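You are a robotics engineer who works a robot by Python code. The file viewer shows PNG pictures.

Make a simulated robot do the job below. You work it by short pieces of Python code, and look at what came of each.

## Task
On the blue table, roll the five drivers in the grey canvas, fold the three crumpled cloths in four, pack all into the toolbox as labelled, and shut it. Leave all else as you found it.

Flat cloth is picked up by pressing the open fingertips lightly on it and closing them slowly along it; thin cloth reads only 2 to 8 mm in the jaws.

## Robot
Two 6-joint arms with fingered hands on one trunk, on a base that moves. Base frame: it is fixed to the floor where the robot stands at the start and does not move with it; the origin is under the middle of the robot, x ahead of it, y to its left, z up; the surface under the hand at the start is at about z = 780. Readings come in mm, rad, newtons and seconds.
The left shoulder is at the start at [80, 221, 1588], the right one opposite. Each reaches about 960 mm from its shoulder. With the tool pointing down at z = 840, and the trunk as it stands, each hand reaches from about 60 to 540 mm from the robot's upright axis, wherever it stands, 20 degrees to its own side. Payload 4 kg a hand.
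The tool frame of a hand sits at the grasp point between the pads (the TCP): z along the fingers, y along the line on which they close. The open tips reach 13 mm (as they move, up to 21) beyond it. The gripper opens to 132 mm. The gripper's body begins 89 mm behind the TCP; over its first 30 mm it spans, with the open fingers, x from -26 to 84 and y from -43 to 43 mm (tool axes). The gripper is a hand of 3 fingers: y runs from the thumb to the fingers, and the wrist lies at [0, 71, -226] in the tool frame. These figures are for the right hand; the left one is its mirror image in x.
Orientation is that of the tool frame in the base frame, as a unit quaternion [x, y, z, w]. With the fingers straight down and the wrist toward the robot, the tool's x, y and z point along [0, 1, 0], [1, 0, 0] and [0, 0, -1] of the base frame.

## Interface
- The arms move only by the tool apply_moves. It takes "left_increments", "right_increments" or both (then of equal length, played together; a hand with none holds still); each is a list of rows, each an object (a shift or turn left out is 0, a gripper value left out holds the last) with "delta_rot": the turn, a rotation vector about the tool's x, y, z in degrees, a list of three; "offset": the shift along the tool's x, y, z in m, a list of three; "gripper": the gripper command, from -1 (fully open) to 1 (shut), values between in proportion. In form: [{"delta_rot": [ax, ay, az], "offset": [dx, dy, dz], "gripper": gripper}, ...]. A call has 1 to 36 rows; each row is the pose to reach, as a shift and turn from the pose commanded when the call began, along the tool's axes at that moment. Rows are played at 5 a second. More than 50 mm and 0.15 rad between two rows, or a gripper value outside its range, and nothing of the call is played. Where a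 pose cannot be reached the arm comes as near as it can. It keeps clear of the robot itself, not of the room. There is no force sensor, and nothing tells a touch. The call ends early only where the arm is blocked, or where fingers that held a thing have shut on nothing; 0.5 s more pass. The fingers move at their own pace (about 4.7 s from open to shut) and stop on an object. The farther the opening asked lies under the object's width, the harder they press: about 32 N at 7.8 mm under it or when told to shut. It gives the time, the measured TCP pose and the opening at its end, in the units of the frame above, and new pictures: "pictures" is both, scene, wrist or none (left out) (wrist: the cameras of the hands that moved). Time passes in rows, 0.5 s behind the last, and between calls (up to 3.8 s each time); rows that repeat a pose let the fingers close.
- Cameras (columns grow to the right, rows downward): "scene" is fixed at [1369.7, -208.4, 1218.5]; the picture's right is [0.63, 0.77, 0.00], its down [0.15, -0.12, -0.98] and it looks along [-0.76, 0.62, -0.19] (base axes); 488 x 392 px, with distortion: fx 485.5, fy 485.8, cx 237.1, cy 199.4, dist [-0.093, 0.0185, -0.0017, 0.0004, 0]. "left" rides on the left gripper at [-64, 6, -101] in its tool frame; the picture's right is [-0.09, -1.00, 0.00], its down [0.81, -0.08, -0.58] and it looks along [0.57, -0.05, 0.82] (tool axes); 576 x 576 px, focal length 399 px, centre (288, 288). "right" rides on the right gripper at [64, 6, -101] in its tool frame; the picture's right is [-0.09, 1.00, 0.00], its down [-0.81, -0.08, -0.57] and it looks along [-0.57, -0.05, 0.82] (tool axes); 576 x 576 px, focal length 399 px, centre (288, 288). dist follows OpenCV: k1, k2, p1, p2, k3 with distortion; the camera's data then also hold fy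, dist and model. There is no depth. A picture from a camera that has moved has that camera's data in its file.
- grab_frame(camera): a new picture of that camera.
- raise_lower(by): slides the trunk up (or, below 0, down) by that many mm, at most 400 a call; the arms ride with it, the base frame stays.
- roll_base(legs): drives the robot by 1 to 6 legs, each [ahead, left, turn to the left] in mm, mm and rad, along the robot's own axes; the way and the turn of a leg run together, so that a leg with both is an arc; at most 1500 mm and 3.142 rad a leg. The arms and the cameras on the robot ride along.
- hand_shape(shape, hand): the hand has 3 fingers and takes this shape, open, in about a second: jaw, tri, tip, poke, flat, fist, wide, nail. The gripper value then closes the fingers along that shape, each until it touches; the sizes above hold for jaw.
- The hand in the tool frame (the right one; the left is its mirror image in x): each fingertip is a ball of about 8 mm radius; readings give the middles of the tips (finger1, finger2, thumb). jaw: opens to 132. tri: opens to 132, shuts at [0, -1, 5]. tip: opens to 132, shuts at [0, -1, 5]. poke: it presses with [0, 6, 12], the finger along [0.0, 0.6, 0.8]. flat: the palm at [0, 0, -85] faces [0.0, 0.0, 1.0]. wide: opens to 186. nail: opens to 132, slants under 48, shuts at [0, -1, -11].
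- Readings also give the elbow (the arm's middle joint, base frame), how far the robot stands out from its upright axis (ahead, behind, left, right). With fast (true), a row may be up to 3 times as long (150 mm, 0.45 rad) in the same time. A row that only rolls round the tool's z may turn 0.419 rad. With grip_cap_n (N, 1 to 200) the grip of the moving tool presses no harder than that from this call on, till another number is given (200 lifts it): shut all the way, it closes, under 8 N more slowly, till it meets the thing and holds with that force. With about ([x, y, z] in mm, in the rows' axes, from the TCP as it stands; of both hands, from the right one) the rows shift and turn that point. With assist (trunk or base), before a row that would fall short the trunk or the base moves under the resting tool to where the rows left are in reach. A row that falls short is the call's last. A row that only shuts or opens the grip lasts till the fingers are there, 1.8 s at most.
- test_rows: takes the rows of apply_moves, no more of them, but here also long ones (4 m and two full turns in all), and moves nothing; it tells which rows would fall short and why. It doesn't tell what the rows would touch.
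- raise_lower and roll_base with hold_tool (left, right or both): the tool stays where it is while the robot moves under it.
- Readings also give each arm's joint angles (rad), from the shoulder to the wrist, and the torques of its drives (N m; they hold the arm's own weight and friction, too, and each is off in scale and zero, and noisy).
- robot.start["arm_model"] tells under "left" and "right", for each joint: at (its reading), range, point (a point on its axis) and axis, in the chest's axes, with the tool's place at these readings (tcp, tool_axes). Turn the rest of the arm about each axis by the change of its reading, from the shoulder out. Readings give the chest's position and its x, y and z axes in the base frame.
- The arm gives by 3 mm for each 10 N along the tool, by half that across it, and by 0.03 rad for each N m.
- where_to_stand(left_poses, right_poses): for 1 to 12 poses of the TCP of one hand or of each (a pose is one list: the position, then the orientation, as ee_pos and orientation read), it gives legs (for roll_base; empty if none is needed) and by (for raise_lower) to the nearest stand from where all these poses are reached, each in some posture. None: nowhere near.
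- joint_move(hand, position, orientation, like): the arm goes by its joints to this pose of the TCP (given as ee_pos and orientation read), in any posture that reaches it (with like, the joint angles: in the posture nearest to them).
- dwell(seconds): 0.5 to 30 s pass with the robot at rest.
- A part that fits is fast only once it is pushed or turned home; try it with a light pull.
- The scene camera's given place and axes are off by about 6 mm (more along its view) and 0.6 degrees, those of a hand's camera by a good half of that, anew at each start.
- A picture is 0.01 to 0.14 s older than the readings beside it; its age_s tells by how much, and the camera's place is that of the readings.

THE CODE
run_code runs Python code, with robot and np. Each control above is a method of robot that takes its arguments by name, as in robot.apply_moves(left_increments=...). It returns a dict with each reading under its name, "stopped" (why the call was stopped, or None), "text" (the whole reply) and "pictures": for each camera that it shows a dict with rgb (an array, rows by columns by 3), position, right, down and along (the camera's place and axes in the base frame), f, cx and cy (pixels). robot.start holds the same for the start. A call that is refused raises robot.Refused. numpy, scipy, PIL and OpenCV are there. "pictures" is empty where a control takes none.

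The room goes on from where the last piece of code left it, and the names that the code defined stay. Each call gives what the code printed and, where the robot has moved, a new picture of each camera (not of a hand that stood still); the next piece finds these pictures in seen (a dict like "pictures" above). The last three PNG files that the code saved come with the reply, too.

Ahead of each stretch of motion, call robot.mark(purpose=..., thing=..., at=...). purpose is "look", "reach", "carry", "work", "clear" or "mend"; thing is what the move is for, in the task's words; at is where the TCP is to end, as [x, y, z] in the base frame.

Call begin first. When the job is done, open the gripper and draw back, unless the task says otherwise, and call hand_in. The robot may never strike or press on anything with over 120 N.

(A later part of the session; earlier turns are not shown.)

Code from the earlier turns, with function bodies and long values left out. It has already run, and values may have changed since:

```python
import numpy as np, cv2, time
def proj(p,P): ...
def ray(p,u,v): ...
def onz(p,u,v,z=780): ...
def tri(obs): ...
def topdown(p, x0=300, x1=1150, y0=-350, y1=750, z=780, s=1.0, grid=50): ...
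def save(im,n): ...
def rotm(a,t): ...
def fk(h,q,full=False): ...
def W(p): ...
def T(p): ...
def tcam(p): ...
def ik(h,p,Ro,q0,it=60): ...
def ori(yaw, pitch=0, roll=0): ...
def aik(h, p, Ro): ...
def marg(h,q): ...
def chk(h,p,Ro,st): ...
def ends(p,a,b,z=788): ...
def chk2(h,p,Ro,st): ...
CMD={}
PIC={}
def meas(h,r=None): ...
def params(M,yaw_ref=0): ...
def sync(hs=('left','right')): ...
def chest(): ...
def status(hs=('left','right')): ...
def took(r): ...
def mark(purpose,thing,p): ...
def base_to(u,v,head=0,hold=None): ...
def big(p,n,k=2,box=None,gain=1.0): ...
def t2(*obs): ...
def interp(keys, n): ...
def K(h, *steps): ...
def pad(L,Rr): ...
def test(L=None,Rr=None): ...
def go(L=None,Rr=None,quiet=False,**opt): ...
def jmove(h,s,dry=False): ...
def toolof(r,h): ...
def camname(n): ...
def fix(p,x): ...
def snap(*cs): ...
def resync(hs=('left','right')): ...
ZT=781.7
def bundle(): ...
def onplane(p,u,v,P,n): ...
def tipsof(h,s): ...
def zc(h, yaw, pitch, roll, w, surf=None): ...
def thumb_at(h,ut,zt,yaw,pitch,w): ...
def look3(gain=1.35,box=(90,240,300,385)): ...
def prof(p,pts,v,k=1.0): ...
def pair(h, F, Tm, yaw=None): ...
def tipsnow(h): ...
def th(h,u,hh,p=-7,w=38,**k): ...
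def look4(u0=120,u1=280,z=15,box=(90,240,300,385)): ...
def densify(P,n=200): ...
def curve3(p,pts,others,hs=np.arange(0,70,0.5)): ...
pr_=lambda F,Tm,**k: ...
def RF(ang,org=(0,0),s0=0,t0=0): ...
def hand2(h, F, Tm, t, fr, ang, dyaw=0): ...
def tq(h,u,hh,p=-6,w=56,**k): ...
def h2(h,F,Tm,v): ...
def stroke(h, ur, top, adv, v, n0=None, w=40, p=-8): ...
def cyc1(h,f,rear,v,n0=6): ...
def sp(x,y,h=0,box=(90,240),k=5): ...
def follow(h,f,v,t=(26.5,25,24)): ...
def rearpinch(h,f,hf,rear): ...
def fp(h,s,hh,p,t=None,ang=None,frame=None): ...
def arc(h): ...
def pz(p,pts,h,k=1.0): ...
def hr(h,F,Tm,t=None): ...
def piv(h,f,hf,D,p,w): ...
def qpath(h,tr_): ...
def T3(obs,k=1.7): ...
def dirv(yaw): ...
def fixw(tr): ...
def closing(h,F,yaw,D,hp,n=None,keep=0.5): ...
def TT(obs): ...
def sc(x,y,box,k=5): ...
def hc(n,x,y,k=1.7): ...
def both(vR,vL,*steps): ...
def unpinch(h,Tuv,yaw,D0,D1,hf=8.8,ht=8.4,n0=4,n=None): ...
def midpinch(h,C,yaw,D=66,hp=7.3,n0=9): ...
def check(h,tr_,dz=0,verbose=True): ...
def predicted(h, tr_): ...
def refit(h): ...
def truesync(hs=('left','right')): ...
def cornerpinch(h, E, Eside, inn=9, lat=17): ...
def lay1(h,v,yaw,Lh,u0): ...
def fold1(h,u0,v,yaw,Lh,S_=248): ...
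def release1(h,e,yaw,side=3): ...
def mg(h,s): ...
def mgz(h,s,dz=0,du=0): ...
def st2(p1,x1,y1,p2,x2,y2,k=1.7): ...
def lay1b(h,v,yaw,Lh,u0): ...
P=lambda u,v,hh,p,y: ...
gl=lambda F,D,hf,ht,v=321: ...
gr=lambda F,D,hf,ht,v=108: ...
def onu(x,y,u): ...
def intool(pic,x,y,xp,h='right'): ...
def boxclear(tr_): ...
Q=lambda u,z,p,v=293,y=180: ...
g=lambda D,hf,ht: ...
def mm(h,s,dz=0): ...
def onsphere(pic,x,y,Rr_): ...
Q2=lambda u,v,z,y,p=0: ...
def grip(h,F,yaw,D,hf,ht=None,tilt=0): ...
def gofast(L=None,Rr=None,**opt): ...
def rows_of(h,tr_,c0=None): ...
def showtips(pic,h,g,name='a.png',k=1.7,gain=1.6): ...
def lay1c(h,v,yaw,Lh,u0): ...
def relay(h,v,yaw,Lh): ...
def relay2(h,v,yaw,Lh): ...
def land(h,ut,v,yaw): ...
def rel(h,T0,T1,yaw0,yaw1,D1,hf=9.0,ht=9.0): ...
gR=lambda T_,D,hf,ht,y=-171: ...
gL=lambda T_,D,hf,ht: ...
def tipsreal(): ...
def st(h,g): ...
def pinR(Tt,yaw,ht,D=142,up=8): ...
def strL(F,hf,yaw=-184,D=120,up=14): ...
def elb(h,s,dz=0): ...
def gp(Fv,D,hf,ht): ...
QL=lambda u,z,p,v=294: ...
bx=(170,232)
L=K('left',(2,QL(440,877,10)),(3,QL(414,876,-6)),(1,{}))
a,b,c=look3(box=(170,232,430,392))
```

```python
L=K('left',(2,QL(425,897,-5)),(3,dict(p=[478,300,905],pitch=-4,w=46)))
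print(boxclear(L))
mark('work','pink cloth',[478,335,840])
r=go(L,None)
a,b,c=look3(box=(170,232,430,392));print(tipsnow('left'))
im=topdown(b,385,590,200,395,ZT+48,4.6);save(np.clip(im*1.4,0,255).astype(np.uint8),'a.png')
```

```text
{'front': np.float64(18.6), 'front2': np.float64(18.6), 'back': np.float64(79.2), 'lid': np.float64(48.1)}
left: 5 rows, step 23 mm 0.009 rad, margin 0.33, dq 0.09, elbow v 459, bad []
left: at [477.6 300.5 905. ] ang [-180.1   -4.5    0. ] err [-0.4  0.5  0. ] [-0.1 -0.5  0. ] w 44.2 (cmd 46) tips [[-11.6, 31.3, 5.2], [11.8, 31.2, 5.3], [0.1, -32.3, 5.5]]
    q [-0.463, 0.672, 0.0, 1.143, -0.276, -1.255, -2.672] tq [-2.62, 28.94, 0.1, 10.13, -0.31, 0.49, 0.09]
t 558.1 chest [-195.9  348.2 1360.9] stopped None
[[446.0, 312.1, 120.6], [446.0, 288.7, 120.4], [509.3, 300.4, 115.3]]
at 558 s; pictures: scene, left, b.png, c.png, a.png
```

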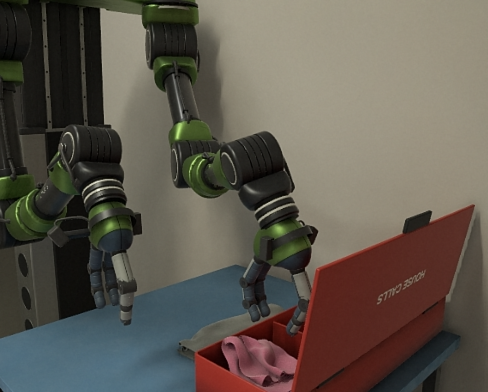

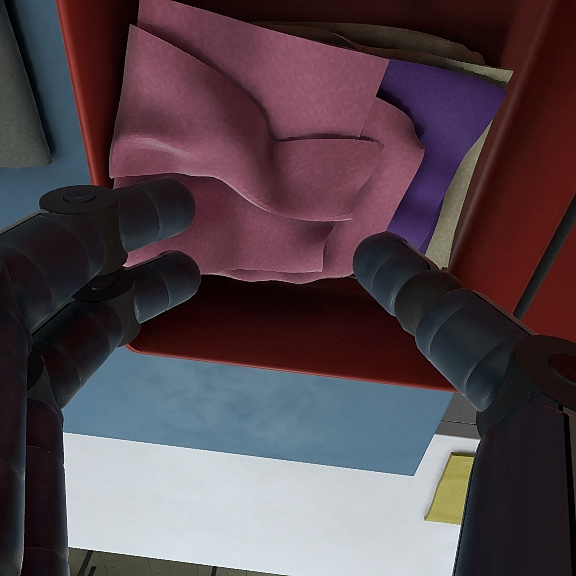

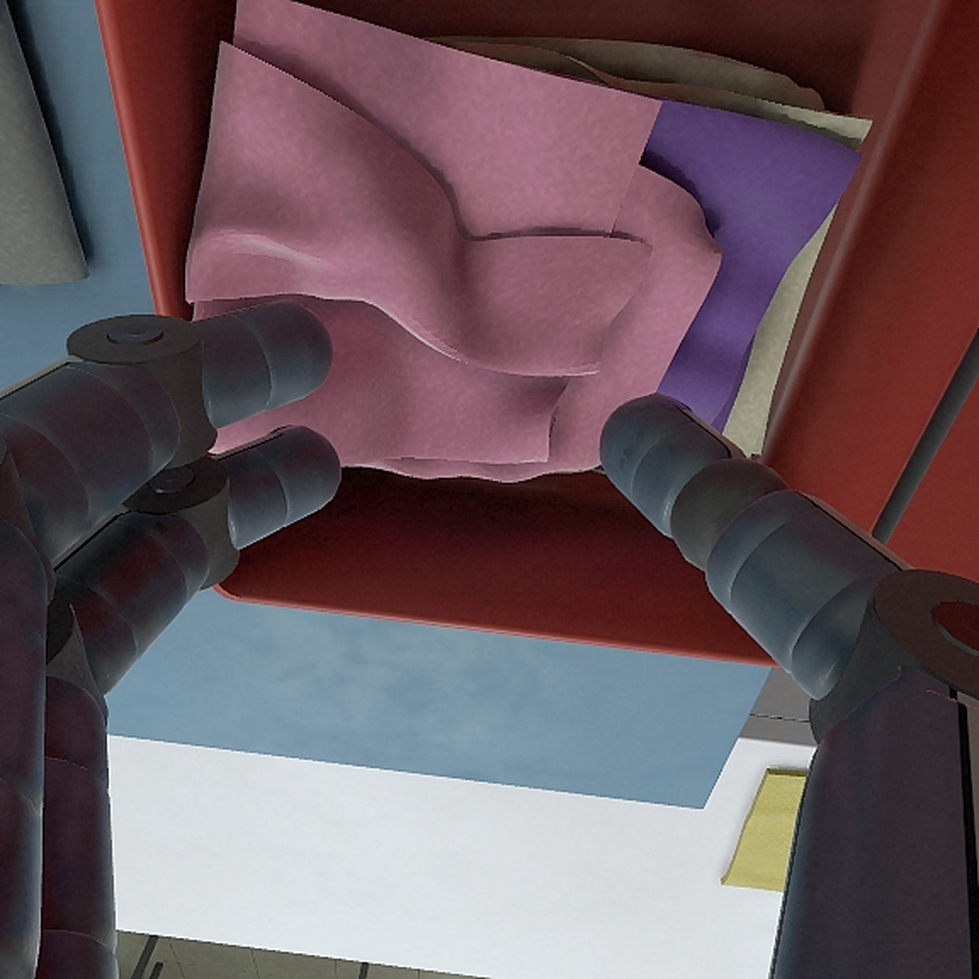

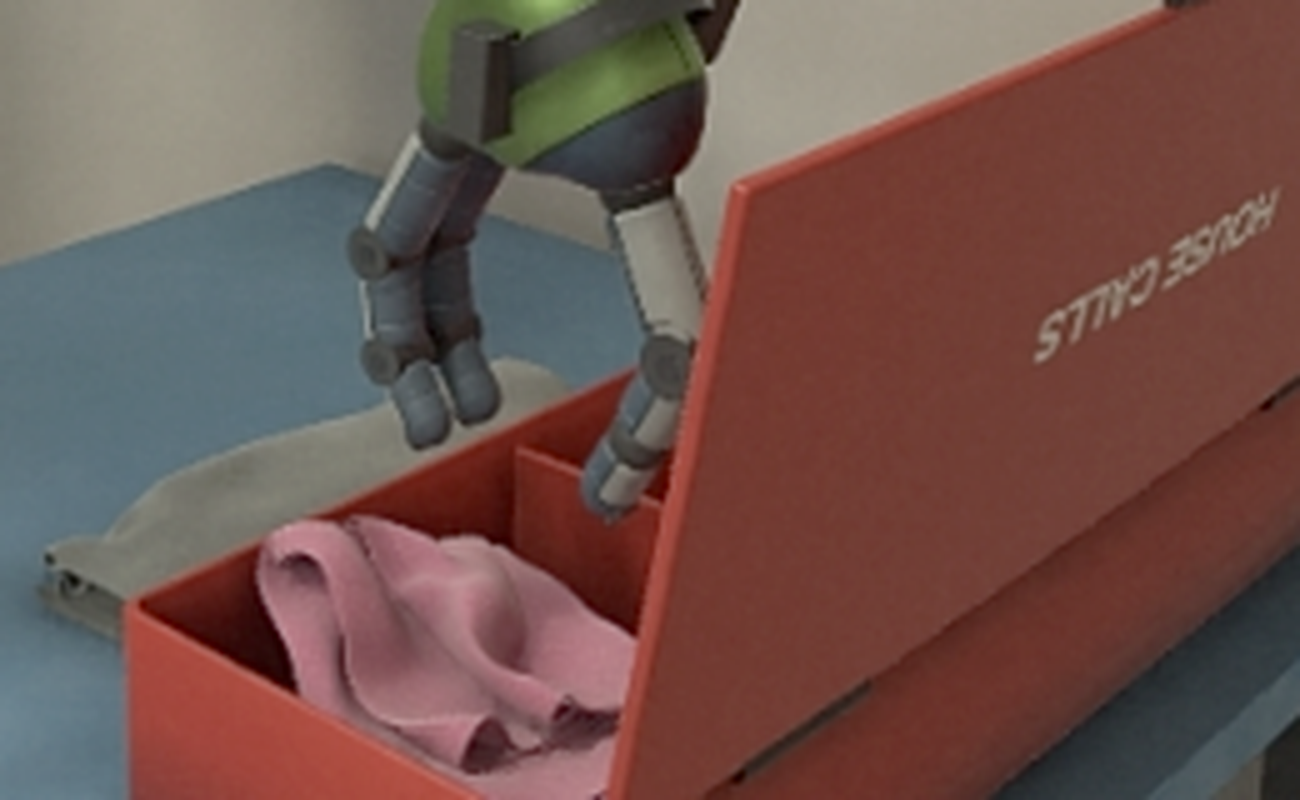

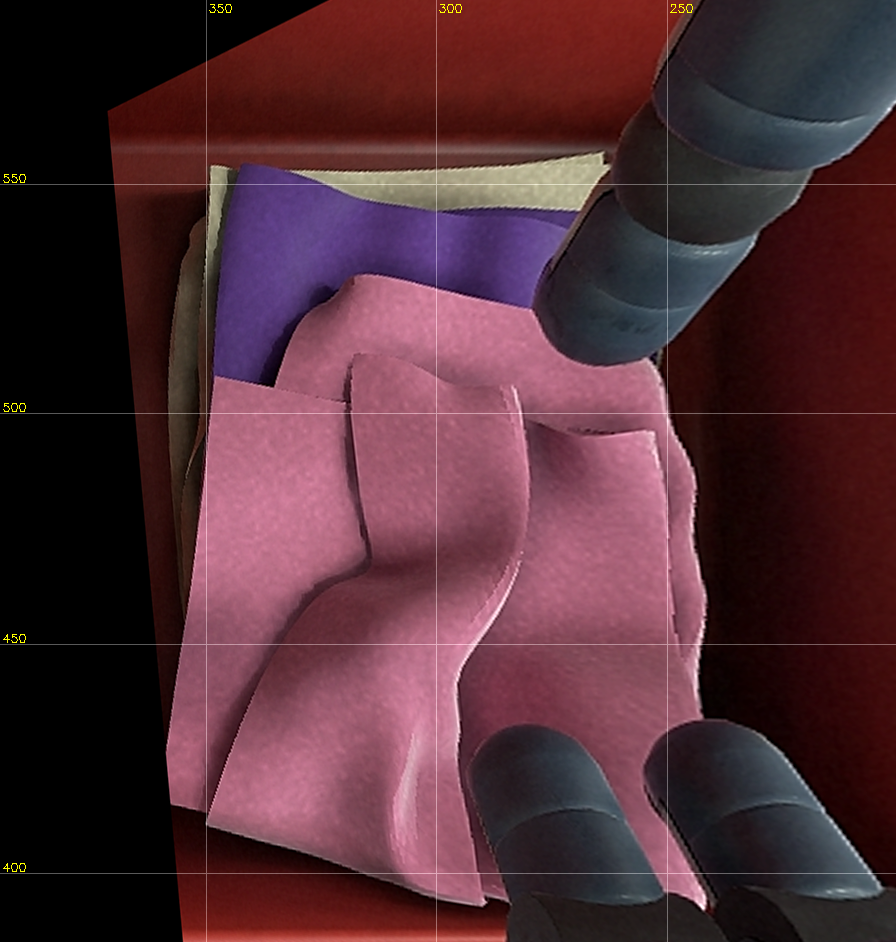

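```python
bx=(170,232)
print('pleat end',TT([hc('left',598,373),sc(568,697,bx)]))
print('top corner',TT([hc('left',651,243),sc(615,712,bx)]))
print('first-fold end',TT([hc('left',548,461),sc(485,718,bx)]))
print('pleat front',TT([hc('left',189,302),sc(355,517,bx)]))
print('outer edge front',TT([hc('left',221,42),sc(470,536,bx)]))
print('hump',TT([hc('left',420,230),sc(490,590,bx)]))
print(mgz('left',[485,300,832,-180,-5,0],0),mgz('left',[500,325,832,-180,-5,0],0))
```

```text
pleat end ([506.6, 285.3, 51.8], [2.2, 0.6])
top corner ([510.8, 312.6, 36.3], [12.3, 3.5])
first-fold end ([497.7, 257.6, 53.5], [3.5, 1.2])
pleat front ([406.1, 298.9, 69.8], [2.2, 0.5])
outer edge front ([410.6, 350.2, 45.8], [1.7, 0.3])
hump ([454.6, 315.2, 54.3], [7.0, 1.8])
[1.4 1.4 0.5 2.6 1.  0.4] [1.5 1.4 0.5 2.6 1.  0.3]
at 558 s; pictures: none, as the robot has not moved
```

```python
pr,pl,ps=look3(box=(170,232,430,392))
status()
```

```text
left: at [477.6 300.5 905. ] ang [-180.1   -4.5    0. ] err [-0.4  0.5  0. ] [-0.1 -0.5  0. ] w 44.2 (cmd 46) tips [[-11.6, 31.3, 5.2], [11.8, 31.2, 5.3], [0.1, -32.3, 5.5]]
    q [-0.463, 0.672, 0.0, 1.143, -0.276, -1.255, -2.672] tq [-2.62, 28.94, 0.1, 10.13, -0.31, 0.49, 0.09]
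right: at [314.9 128.5 925.8] ang [168.    2.4  -0.1] err [-0.3 -1.6  0.1] [ 0.   0.3 -0. ] w 59.7 (cmd 60) tips [[12.0, 38.2, 5.1], [-12.1, 37.9, 5.9], [0.1, -38.6, 4.6]]
    q [-0.044, 0.031, 0.0, 2.142, -0.168, -1.449, -2.927] tq [1.19, 6.62, 0.31, 6.91, 0.19, 0.39, -0.03]
t 558.1 chest [-195.9  348.2 1360.9] stopped None
at 558 s; pictures: a.png, b.png, c.png
```

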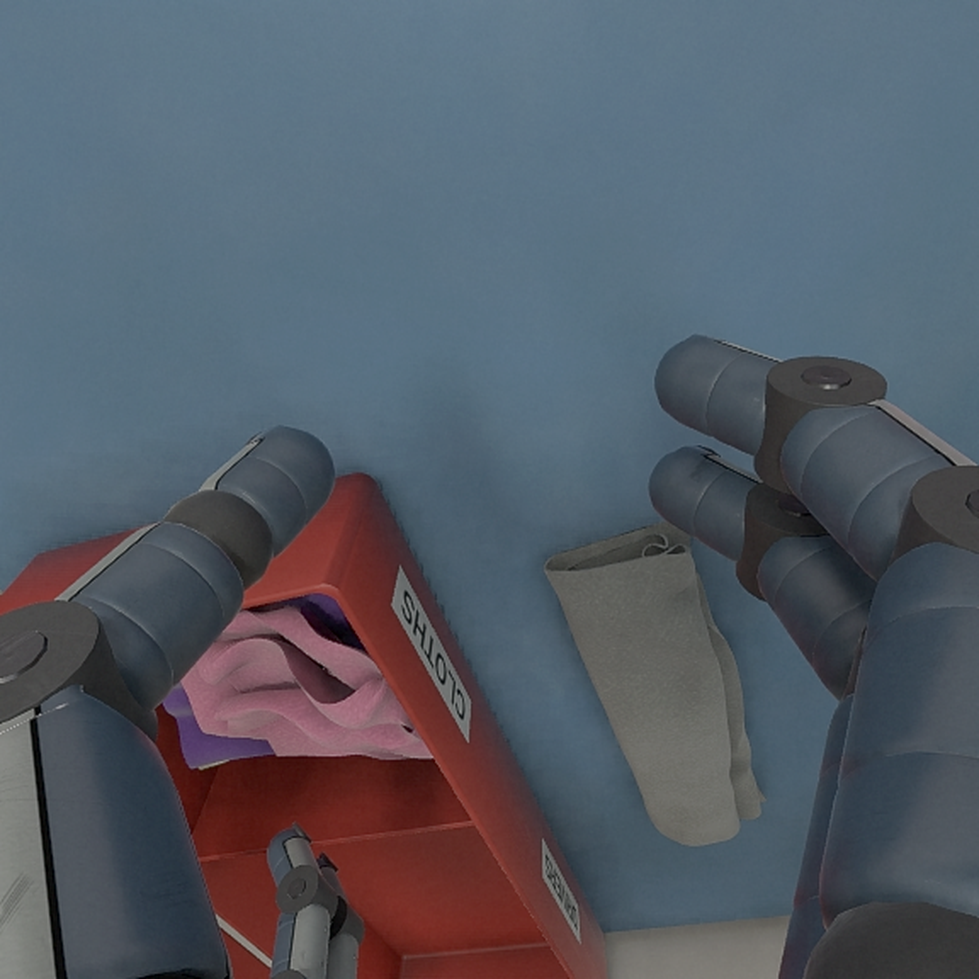

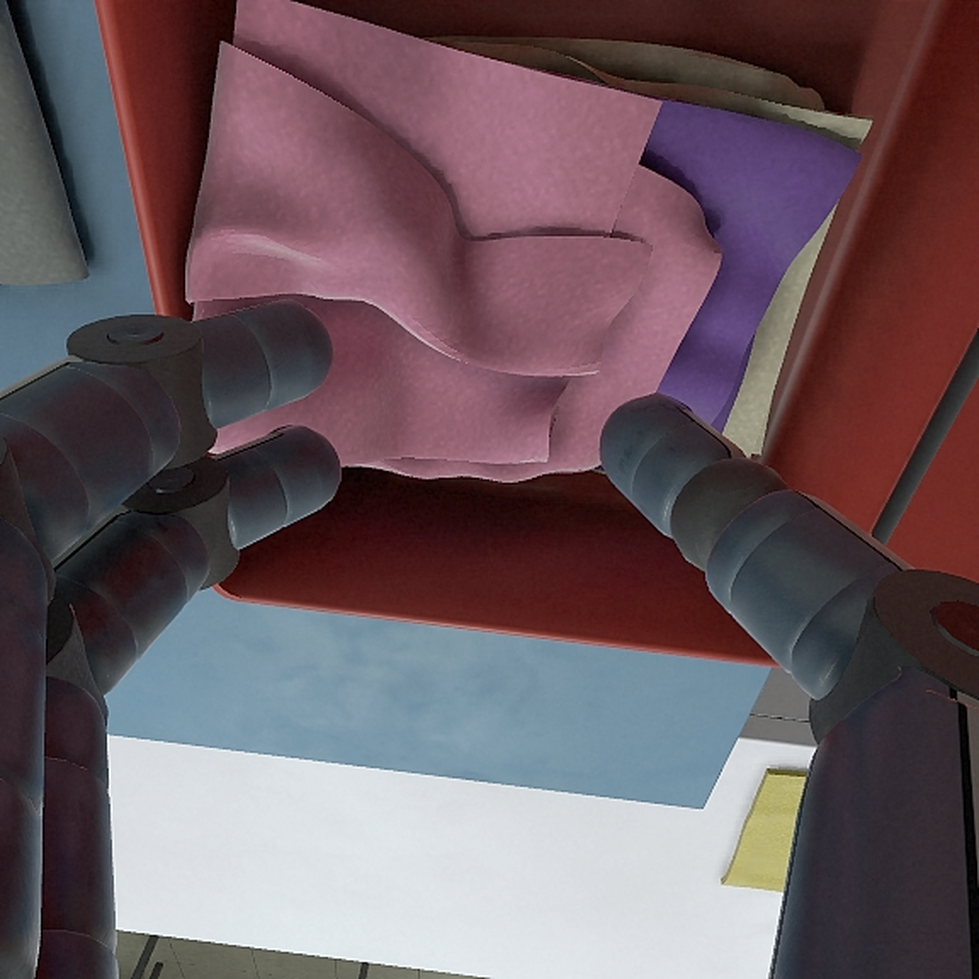

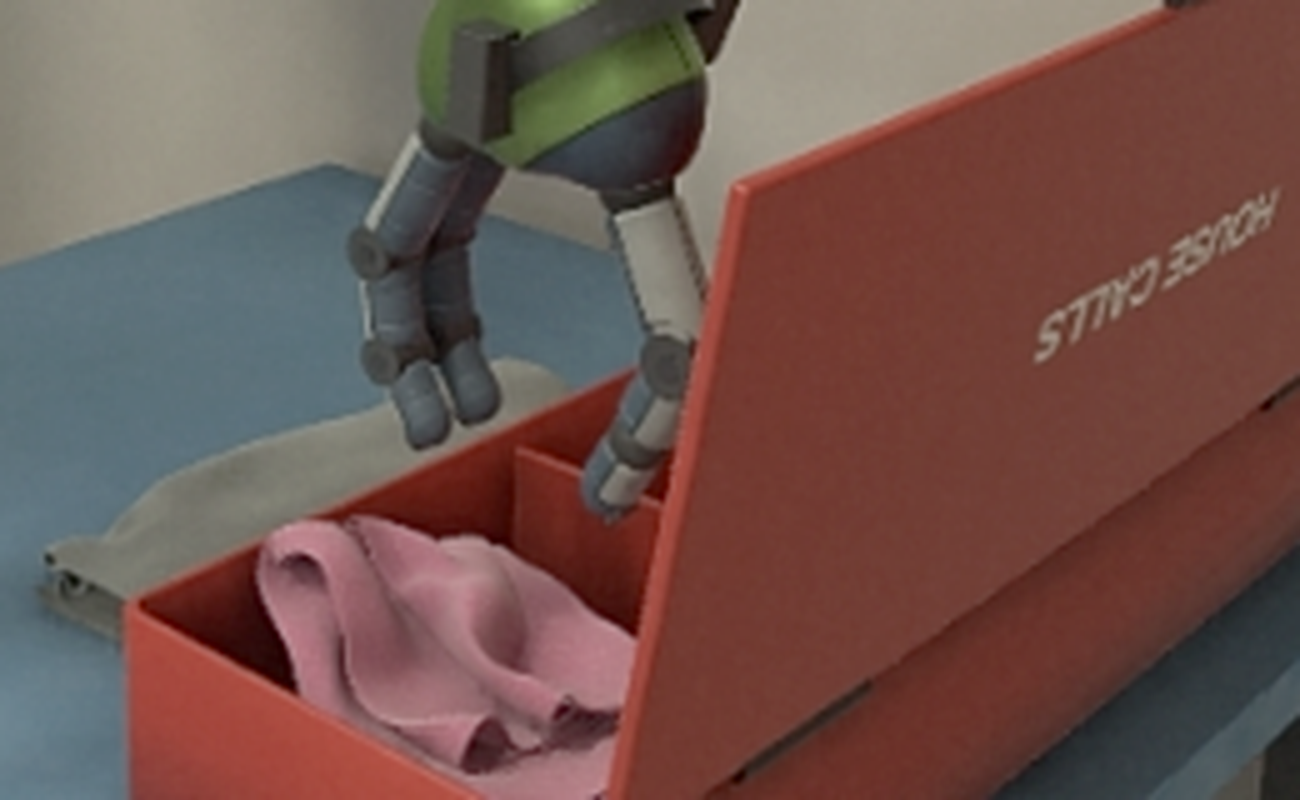

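```python
g=grip('left',(466,298),-180,36,46,44);print(g)
L=K('left',(5,dict(g,p=[g['p'][0],g['p'][1],g['p'][2]+14])),(2,g))
print(boxclear(L));print(mgz('left',L[-1][:6]))
L2=L[-1].copy();L2[0]+=15;L2[1]+=26;print(mgz('left',L2[:6]),boxclear([L2]))
showtips(PIC['left'],'left',g)
```

```text
{'p': array([483.9, 298. , 831.1]), 'yaw': np.float64(-180.0), 'pitch': np.float64(-4.775878807914996), 'roll': np.float64(0.0), 'w': np.float64(19.8)}
{'front': np.float64(39.9), 'front2': np.float64(43.6), 'back': np.float64(33.4), 'lid': np.float64(35.9)}
[1.4 1.4 0.5 2.6 1.  0.4]
[1.5 1.4 0.5 2.6 1.  0.3] {'front': np.float64(54.0), 'front2': np.float64(57.8), 'back': np.float64(19.1), 'lid': np.float64(21.1)}
[465.7 286.   39.9]
[465.7 310.   39.9]
[502.4 298.   37.9]
at 558 s; pictures: a.png
```

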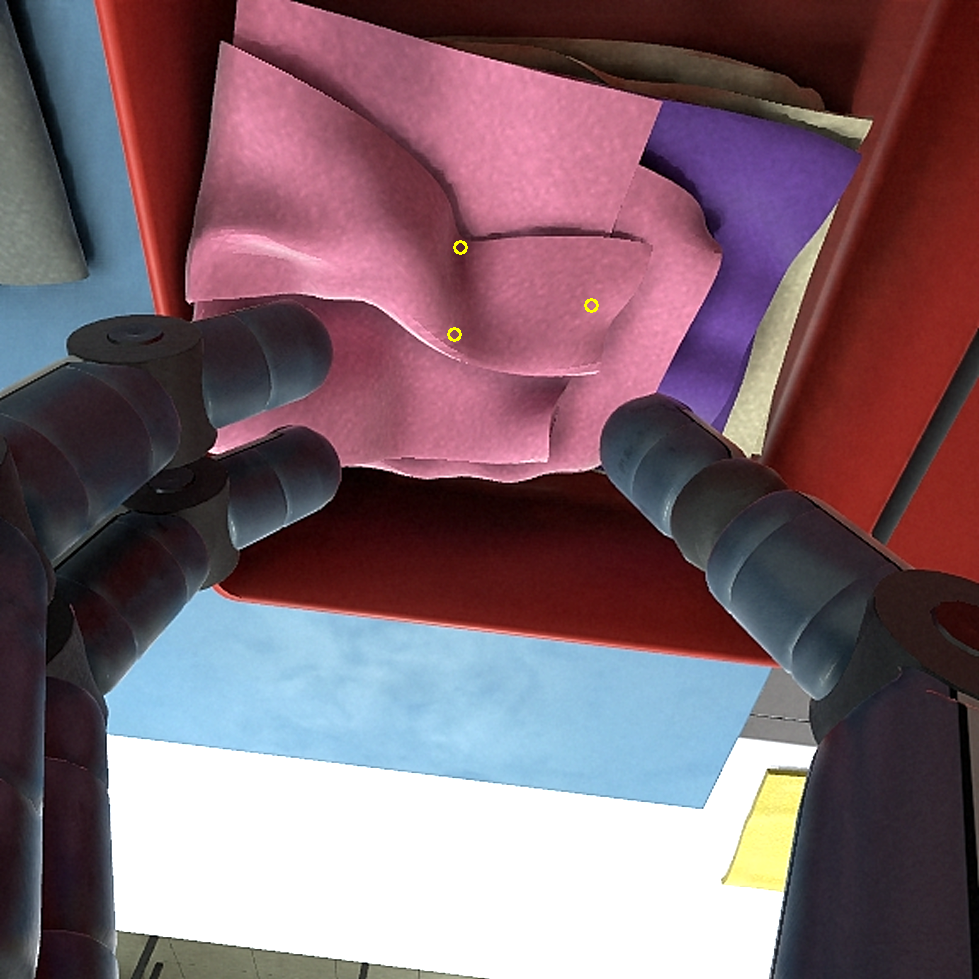

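```python
g=grip('left',(462,298),-180,36,45,43)
mark('reach','pink cloth in the toolbox',g['p'])
L=K('left',(5,dict(g,p=[g['p'][0],g['p'][1],g['p'][2]+12])),(2,g))
go(L);print(tipsnow('left'))
pr,pl,ps=look3(box=(170,232,430,392))
```

```text
left: 7 rows, step 15 mm 0.004 rad, margin 0.34, dq 0.05, elbow v 451, bad []
left: at [479.7 298.  829.9] ang [-180.1   -4.7    0.3] err [-0.3 -0.  -0.2] [-0.1  0.1  0.3] w 15.5 (cmd 20) tips [[-12.2, 11.6, 2.2], [12.1, 10.9, 3.3], [0.3, -9.7, 0.7]]
    q [-0.464, 0.682, 0.0, 0.906, -0.305, -1.044, -2.599] tq [-2.16, 29.92, 0.44, 9.37, -0.21, 0.41, 0.03]
t 560.1 chest [-195.9  348.2 1360.9] stopped None
[[468.0, 310.2, 47.0], [468.5, 285.9, 45.7], [489.3, 297.7, 46.7]]
at 560 s; pictures: scene, left, a.png, b.png, c.png
```

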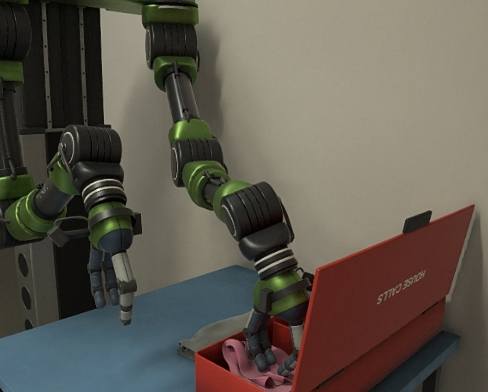

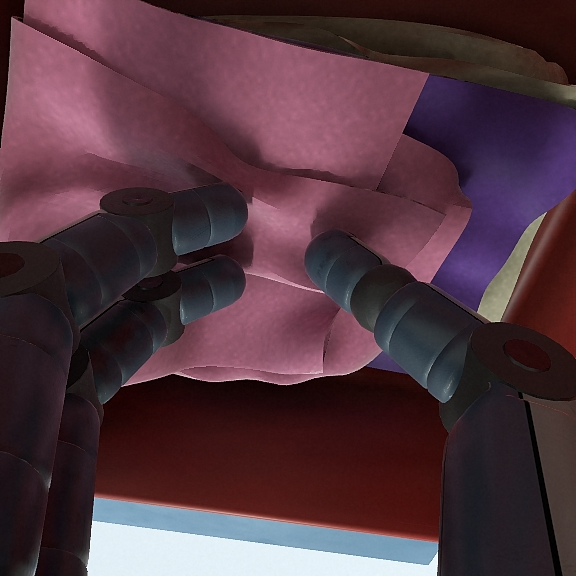

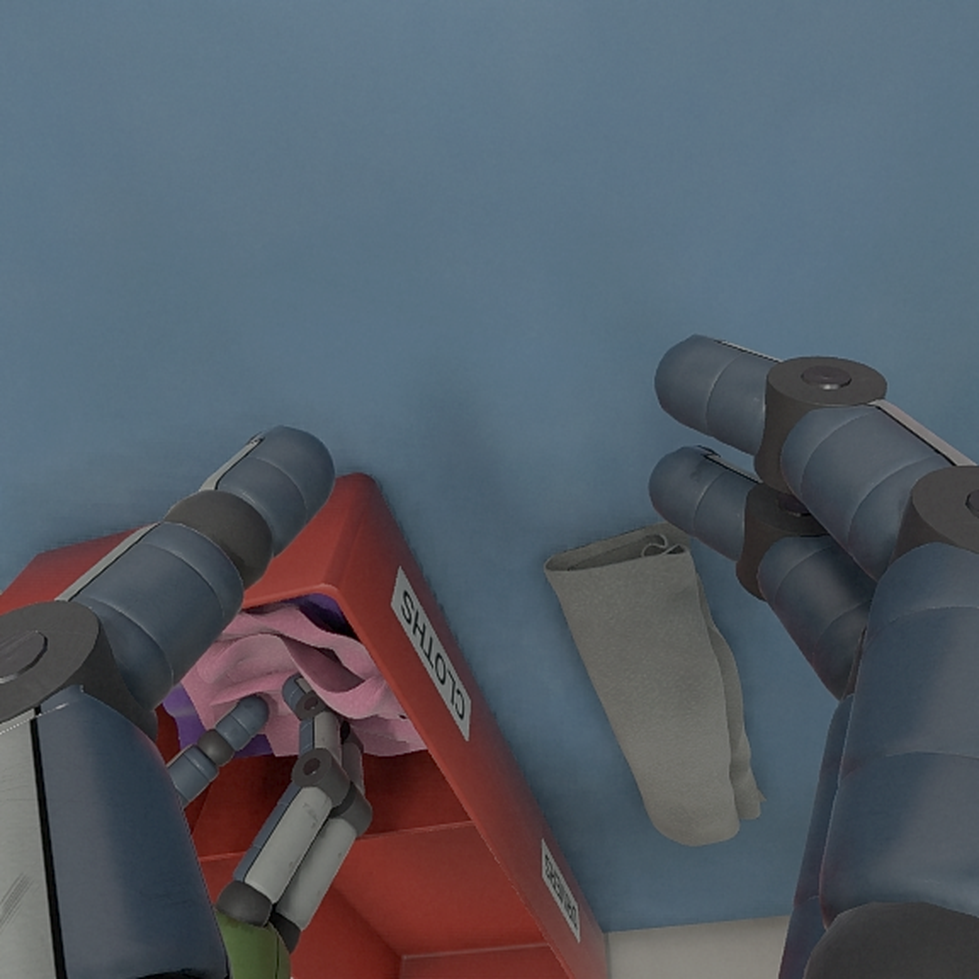

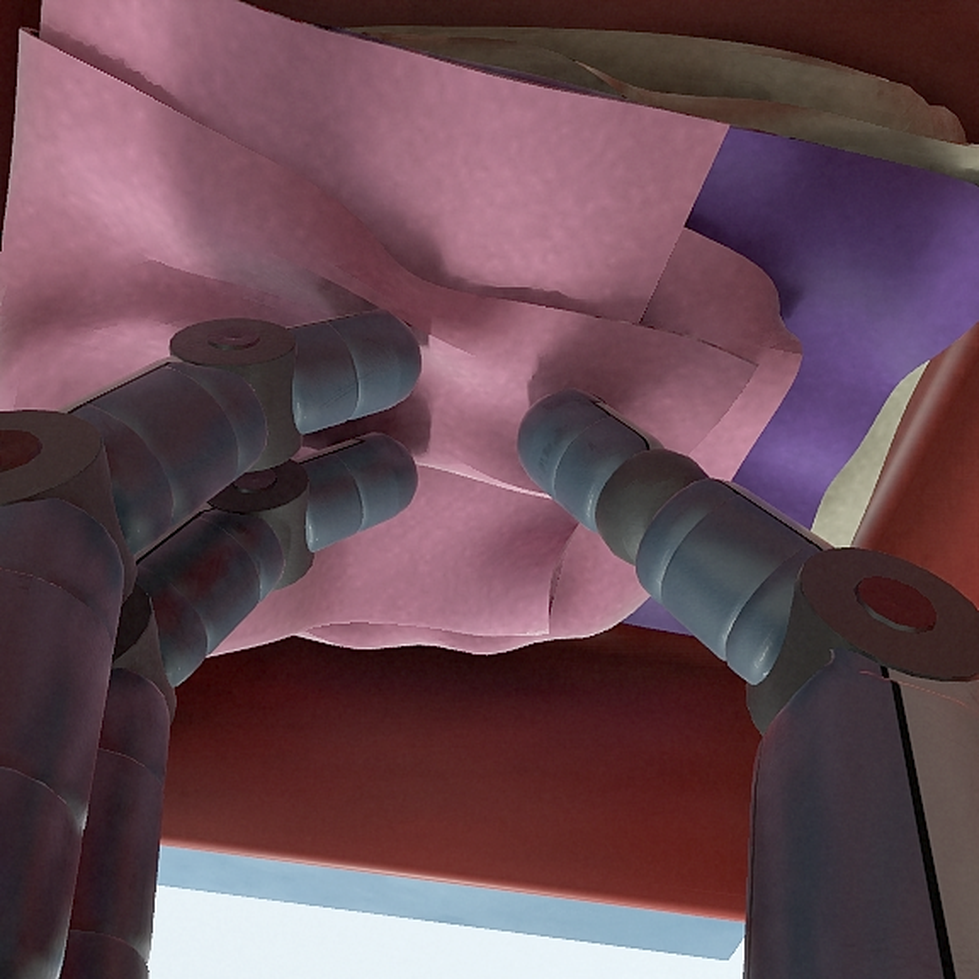

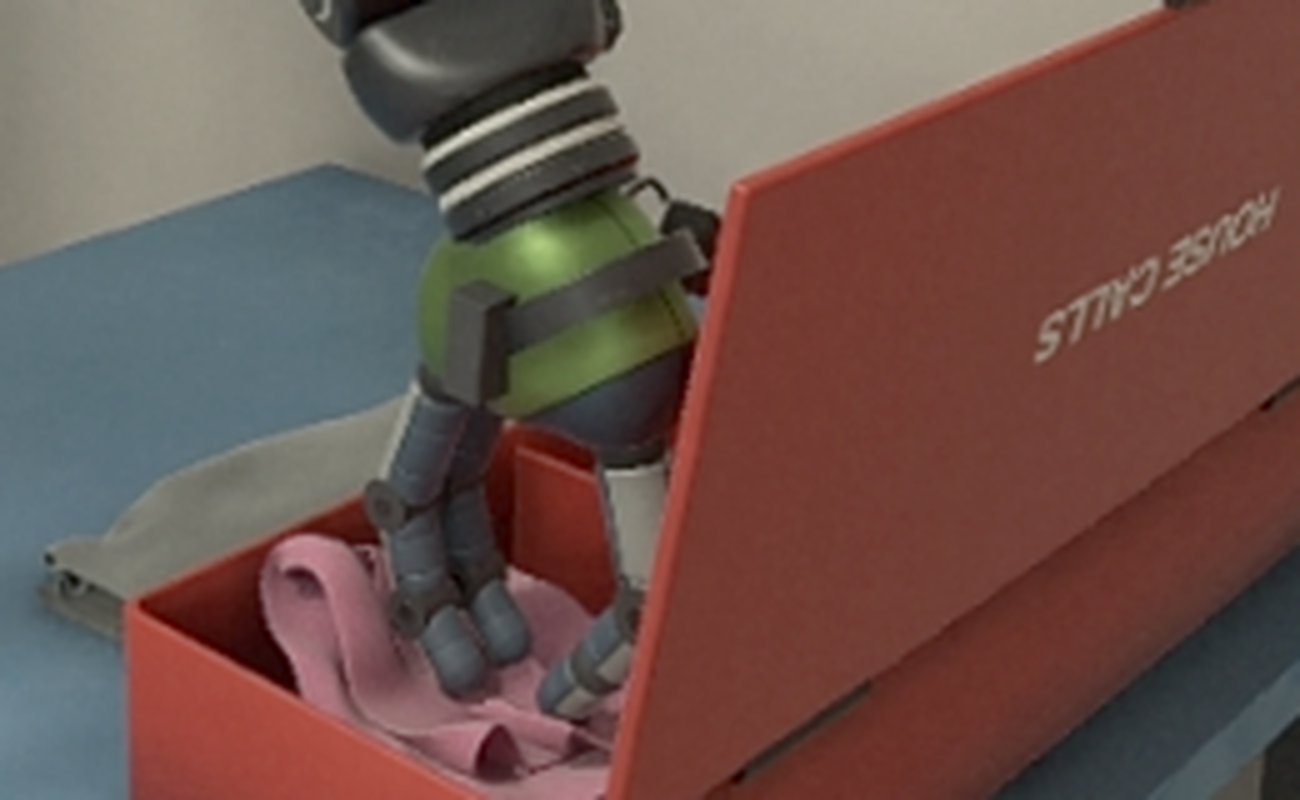

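```python
tipsreal()
c=CMD['left'];mark('work','pink cloth: smooth the pleat',[c[0]+16,c[1]+27,c[2]])
L=K('left',(6,dict(du=16,dv=27,dz=-1)))
go(L);print(tipsnow('left'))
pr,pl,ps=look3(box=(170,232,430,392))
```

```text
left [[462.0, 310.0, 44.0], [463.0, 286.0, 44.0], [497.0, 298.0, 42.0]]
right [[275.0, 126.0, 137.0], [281.0, 150.0, 136.0], [353.0, 122.0, 141.0]]
left: 6 rows, step 7 mm 0.000 rad, margin 0.35, dq 0.01, elbow v 460, bad []
left: at [496.2 325.1 829.3] ang [-180.1   -4.7    0.1] err [0.2 0.1 0.2] [-0.1  0.1  0.1] w 19.4 (cmd 20) tips [[-12.1, 18.6, 3.9], [12.3, 18.3, 5.4], [0.3, -18.6, 4.0]]
    q [-0.412, 0.696, 0.0, 0.88, -0.278, -1.016, -2.653] tq [-2.35, 29.15, 0.39, 10.04, -0.13, 0.38, 0.01]
t 562.0 chest [-195.8  348.4 1360.9] stopped None
[[477.3, 337.2, 45.3], [477.5, 312.8, 43.7], [514.4, 324.8, 42.1]]
at 562 s; pictures: scene, left, a.png, b.png, c.png
```

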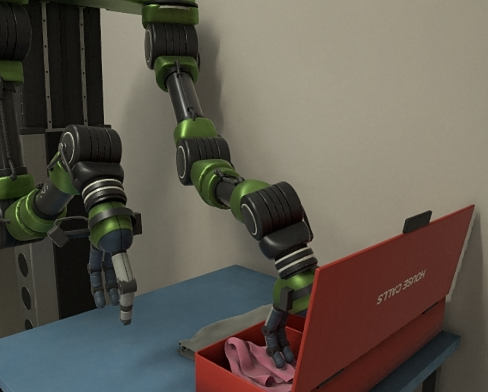

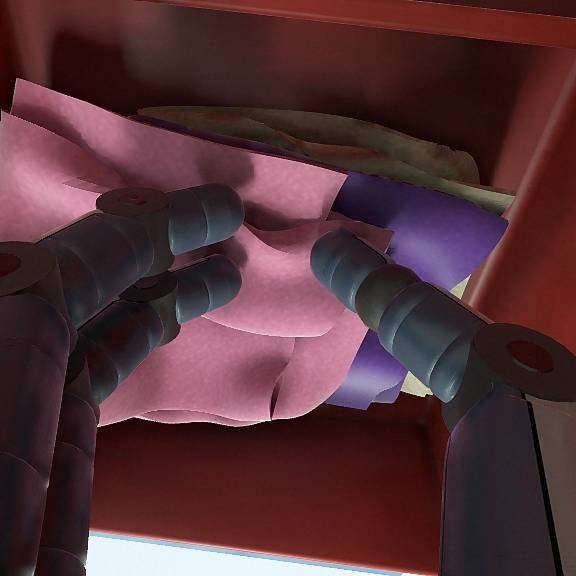

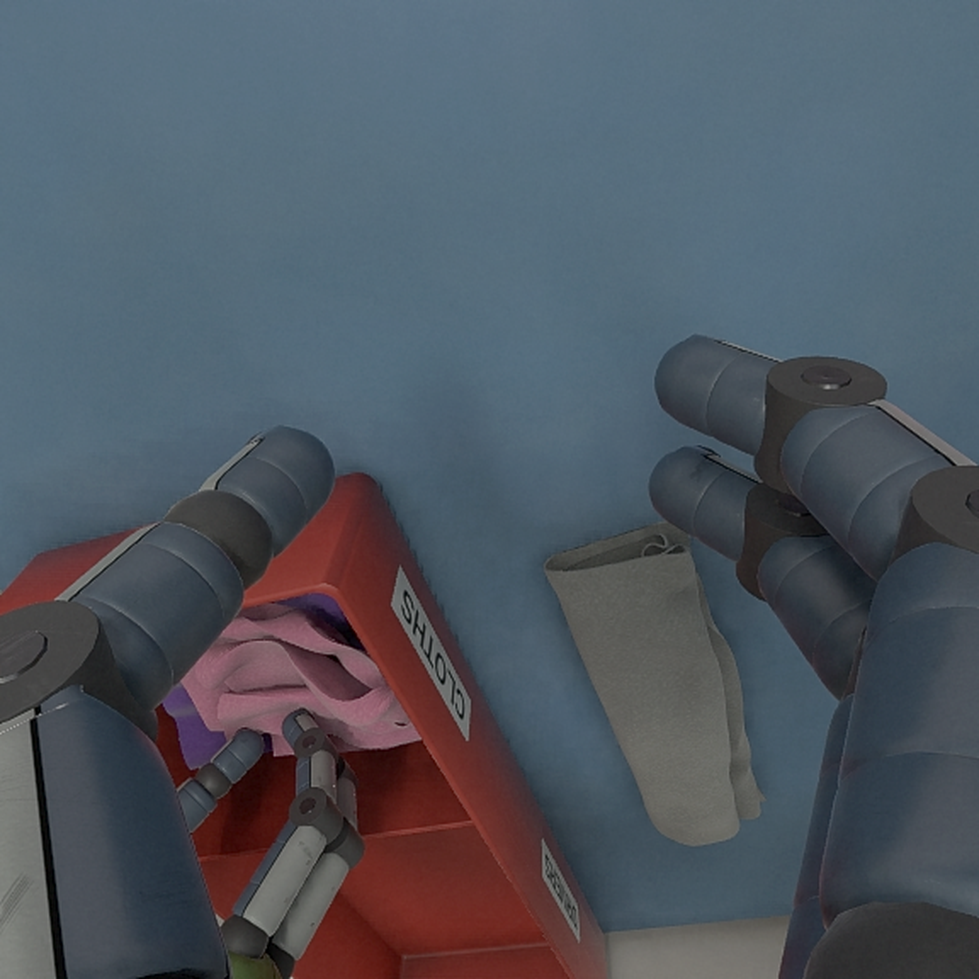

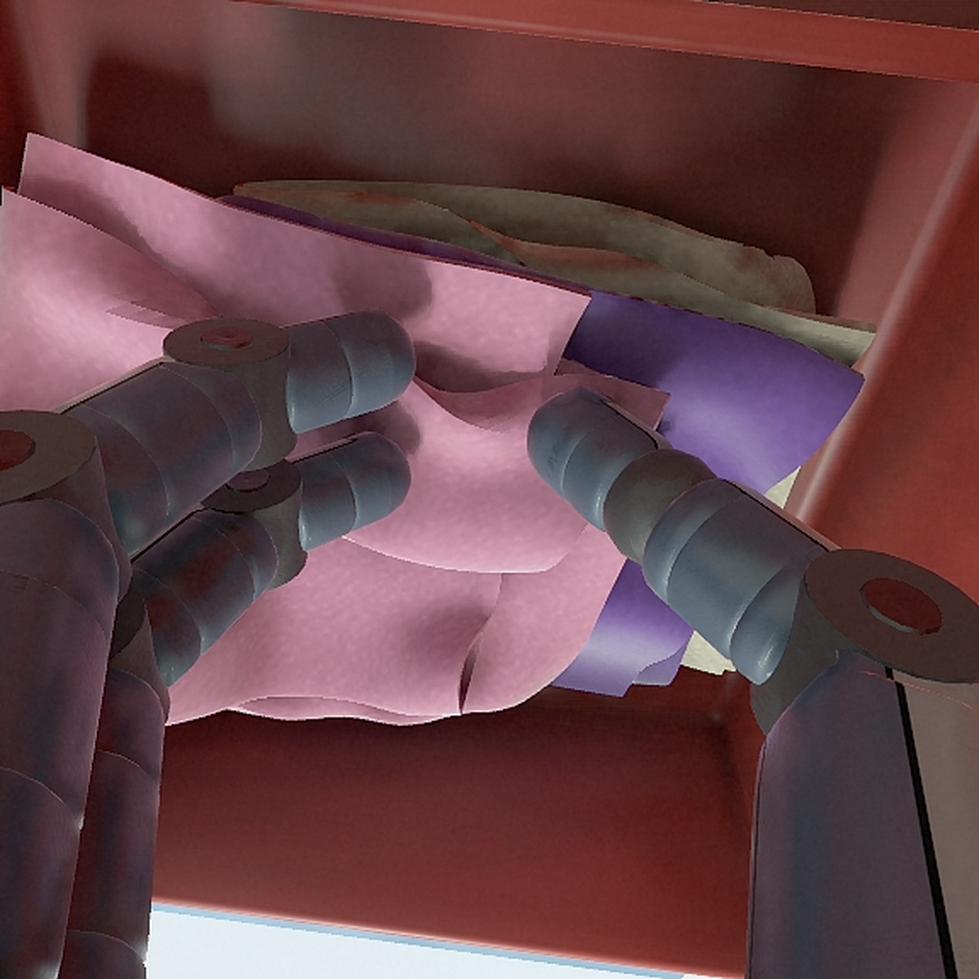

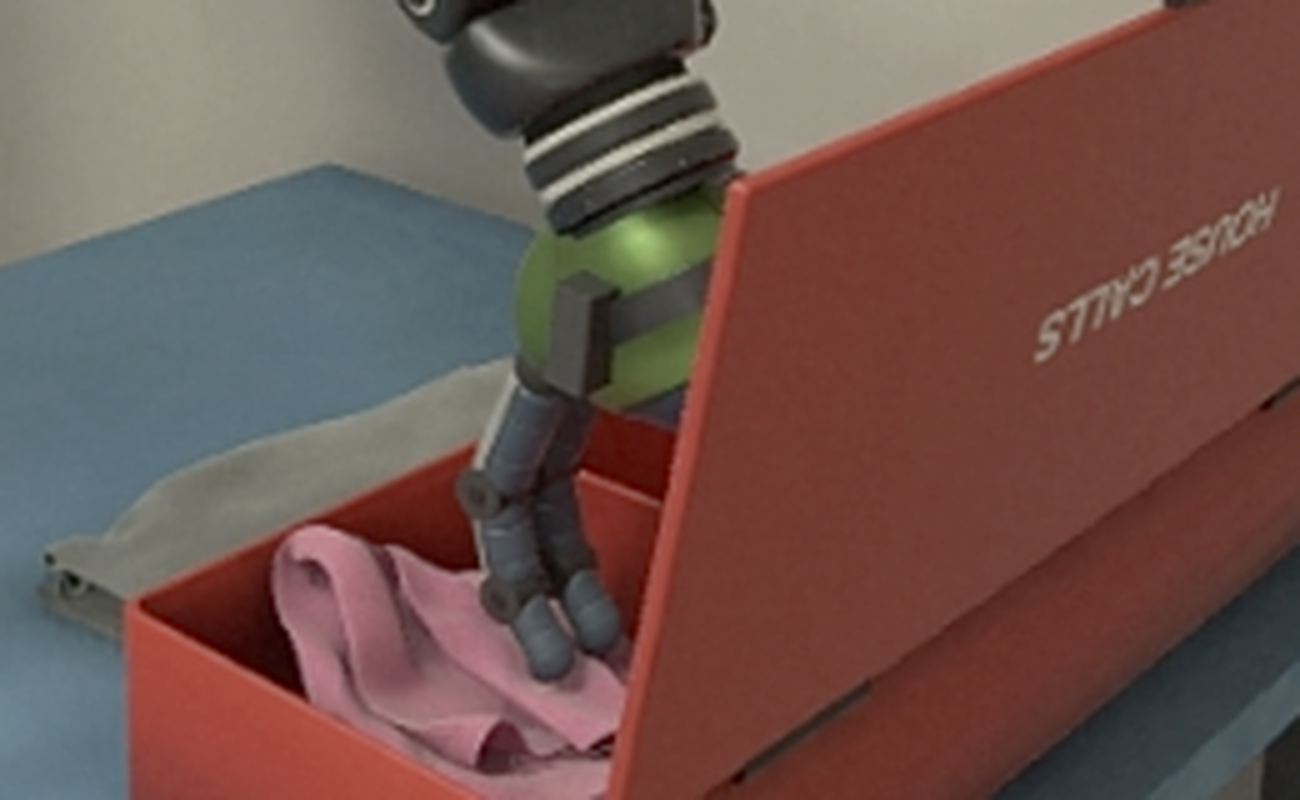

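```python
c=CMD['left']
L=K('left',(2,dict(dz=-5.5,pitch=1)),(5,dict(du=17,dv=5,pitch=2)))
print(boxclear(L),mgz('left',L[-1][:6]))
mark('work','pink cloth: draw its fold off the wall',L[-1][:3])
go(L);print(tipsnow('left'))
pr,pl,ps=look3(box=(170,232,430,392))
```

```text
{'front': np.float64(44.1), 'front2': np.float64(48.0), 'back': np.float64(9.9), 'lid': np.float64(11.8)} [1.5 1.5 0.6 2.5 1.1 0.4]
left: 7 rows, step 5 mm 0.055 rad, margin 0.37, dq 0.05, elbow v 465, bad []
left: at [513.  330.3 823.7] ang [-180.     1.5   -0. ] err [0.1 0.3 0.1] [ 0.  -0.5 -0. ] w 19.4 (cmd 20) tips [[-12.1, 18.6, 3.9], [12.3, 18.3, 5.4], [0.3, -18.6, 4.0]]
    q [-0.41, 0.661, 0.0, 0.904, -0.342, -0.908, -2.615] tq [-2.25, 29.21, 0.58, 9.37, -0.27, 0.51, 0.07]
t 563.7 chest [-195.7  348.3 1360.9] stopped None
[[494.5, 342.4, 37.6], [494.9, 318.0, 36.1], [531.7, 330.0, 38.5]]
at 564 s; pictures: scene, left, a.png, b.png, c.png
```

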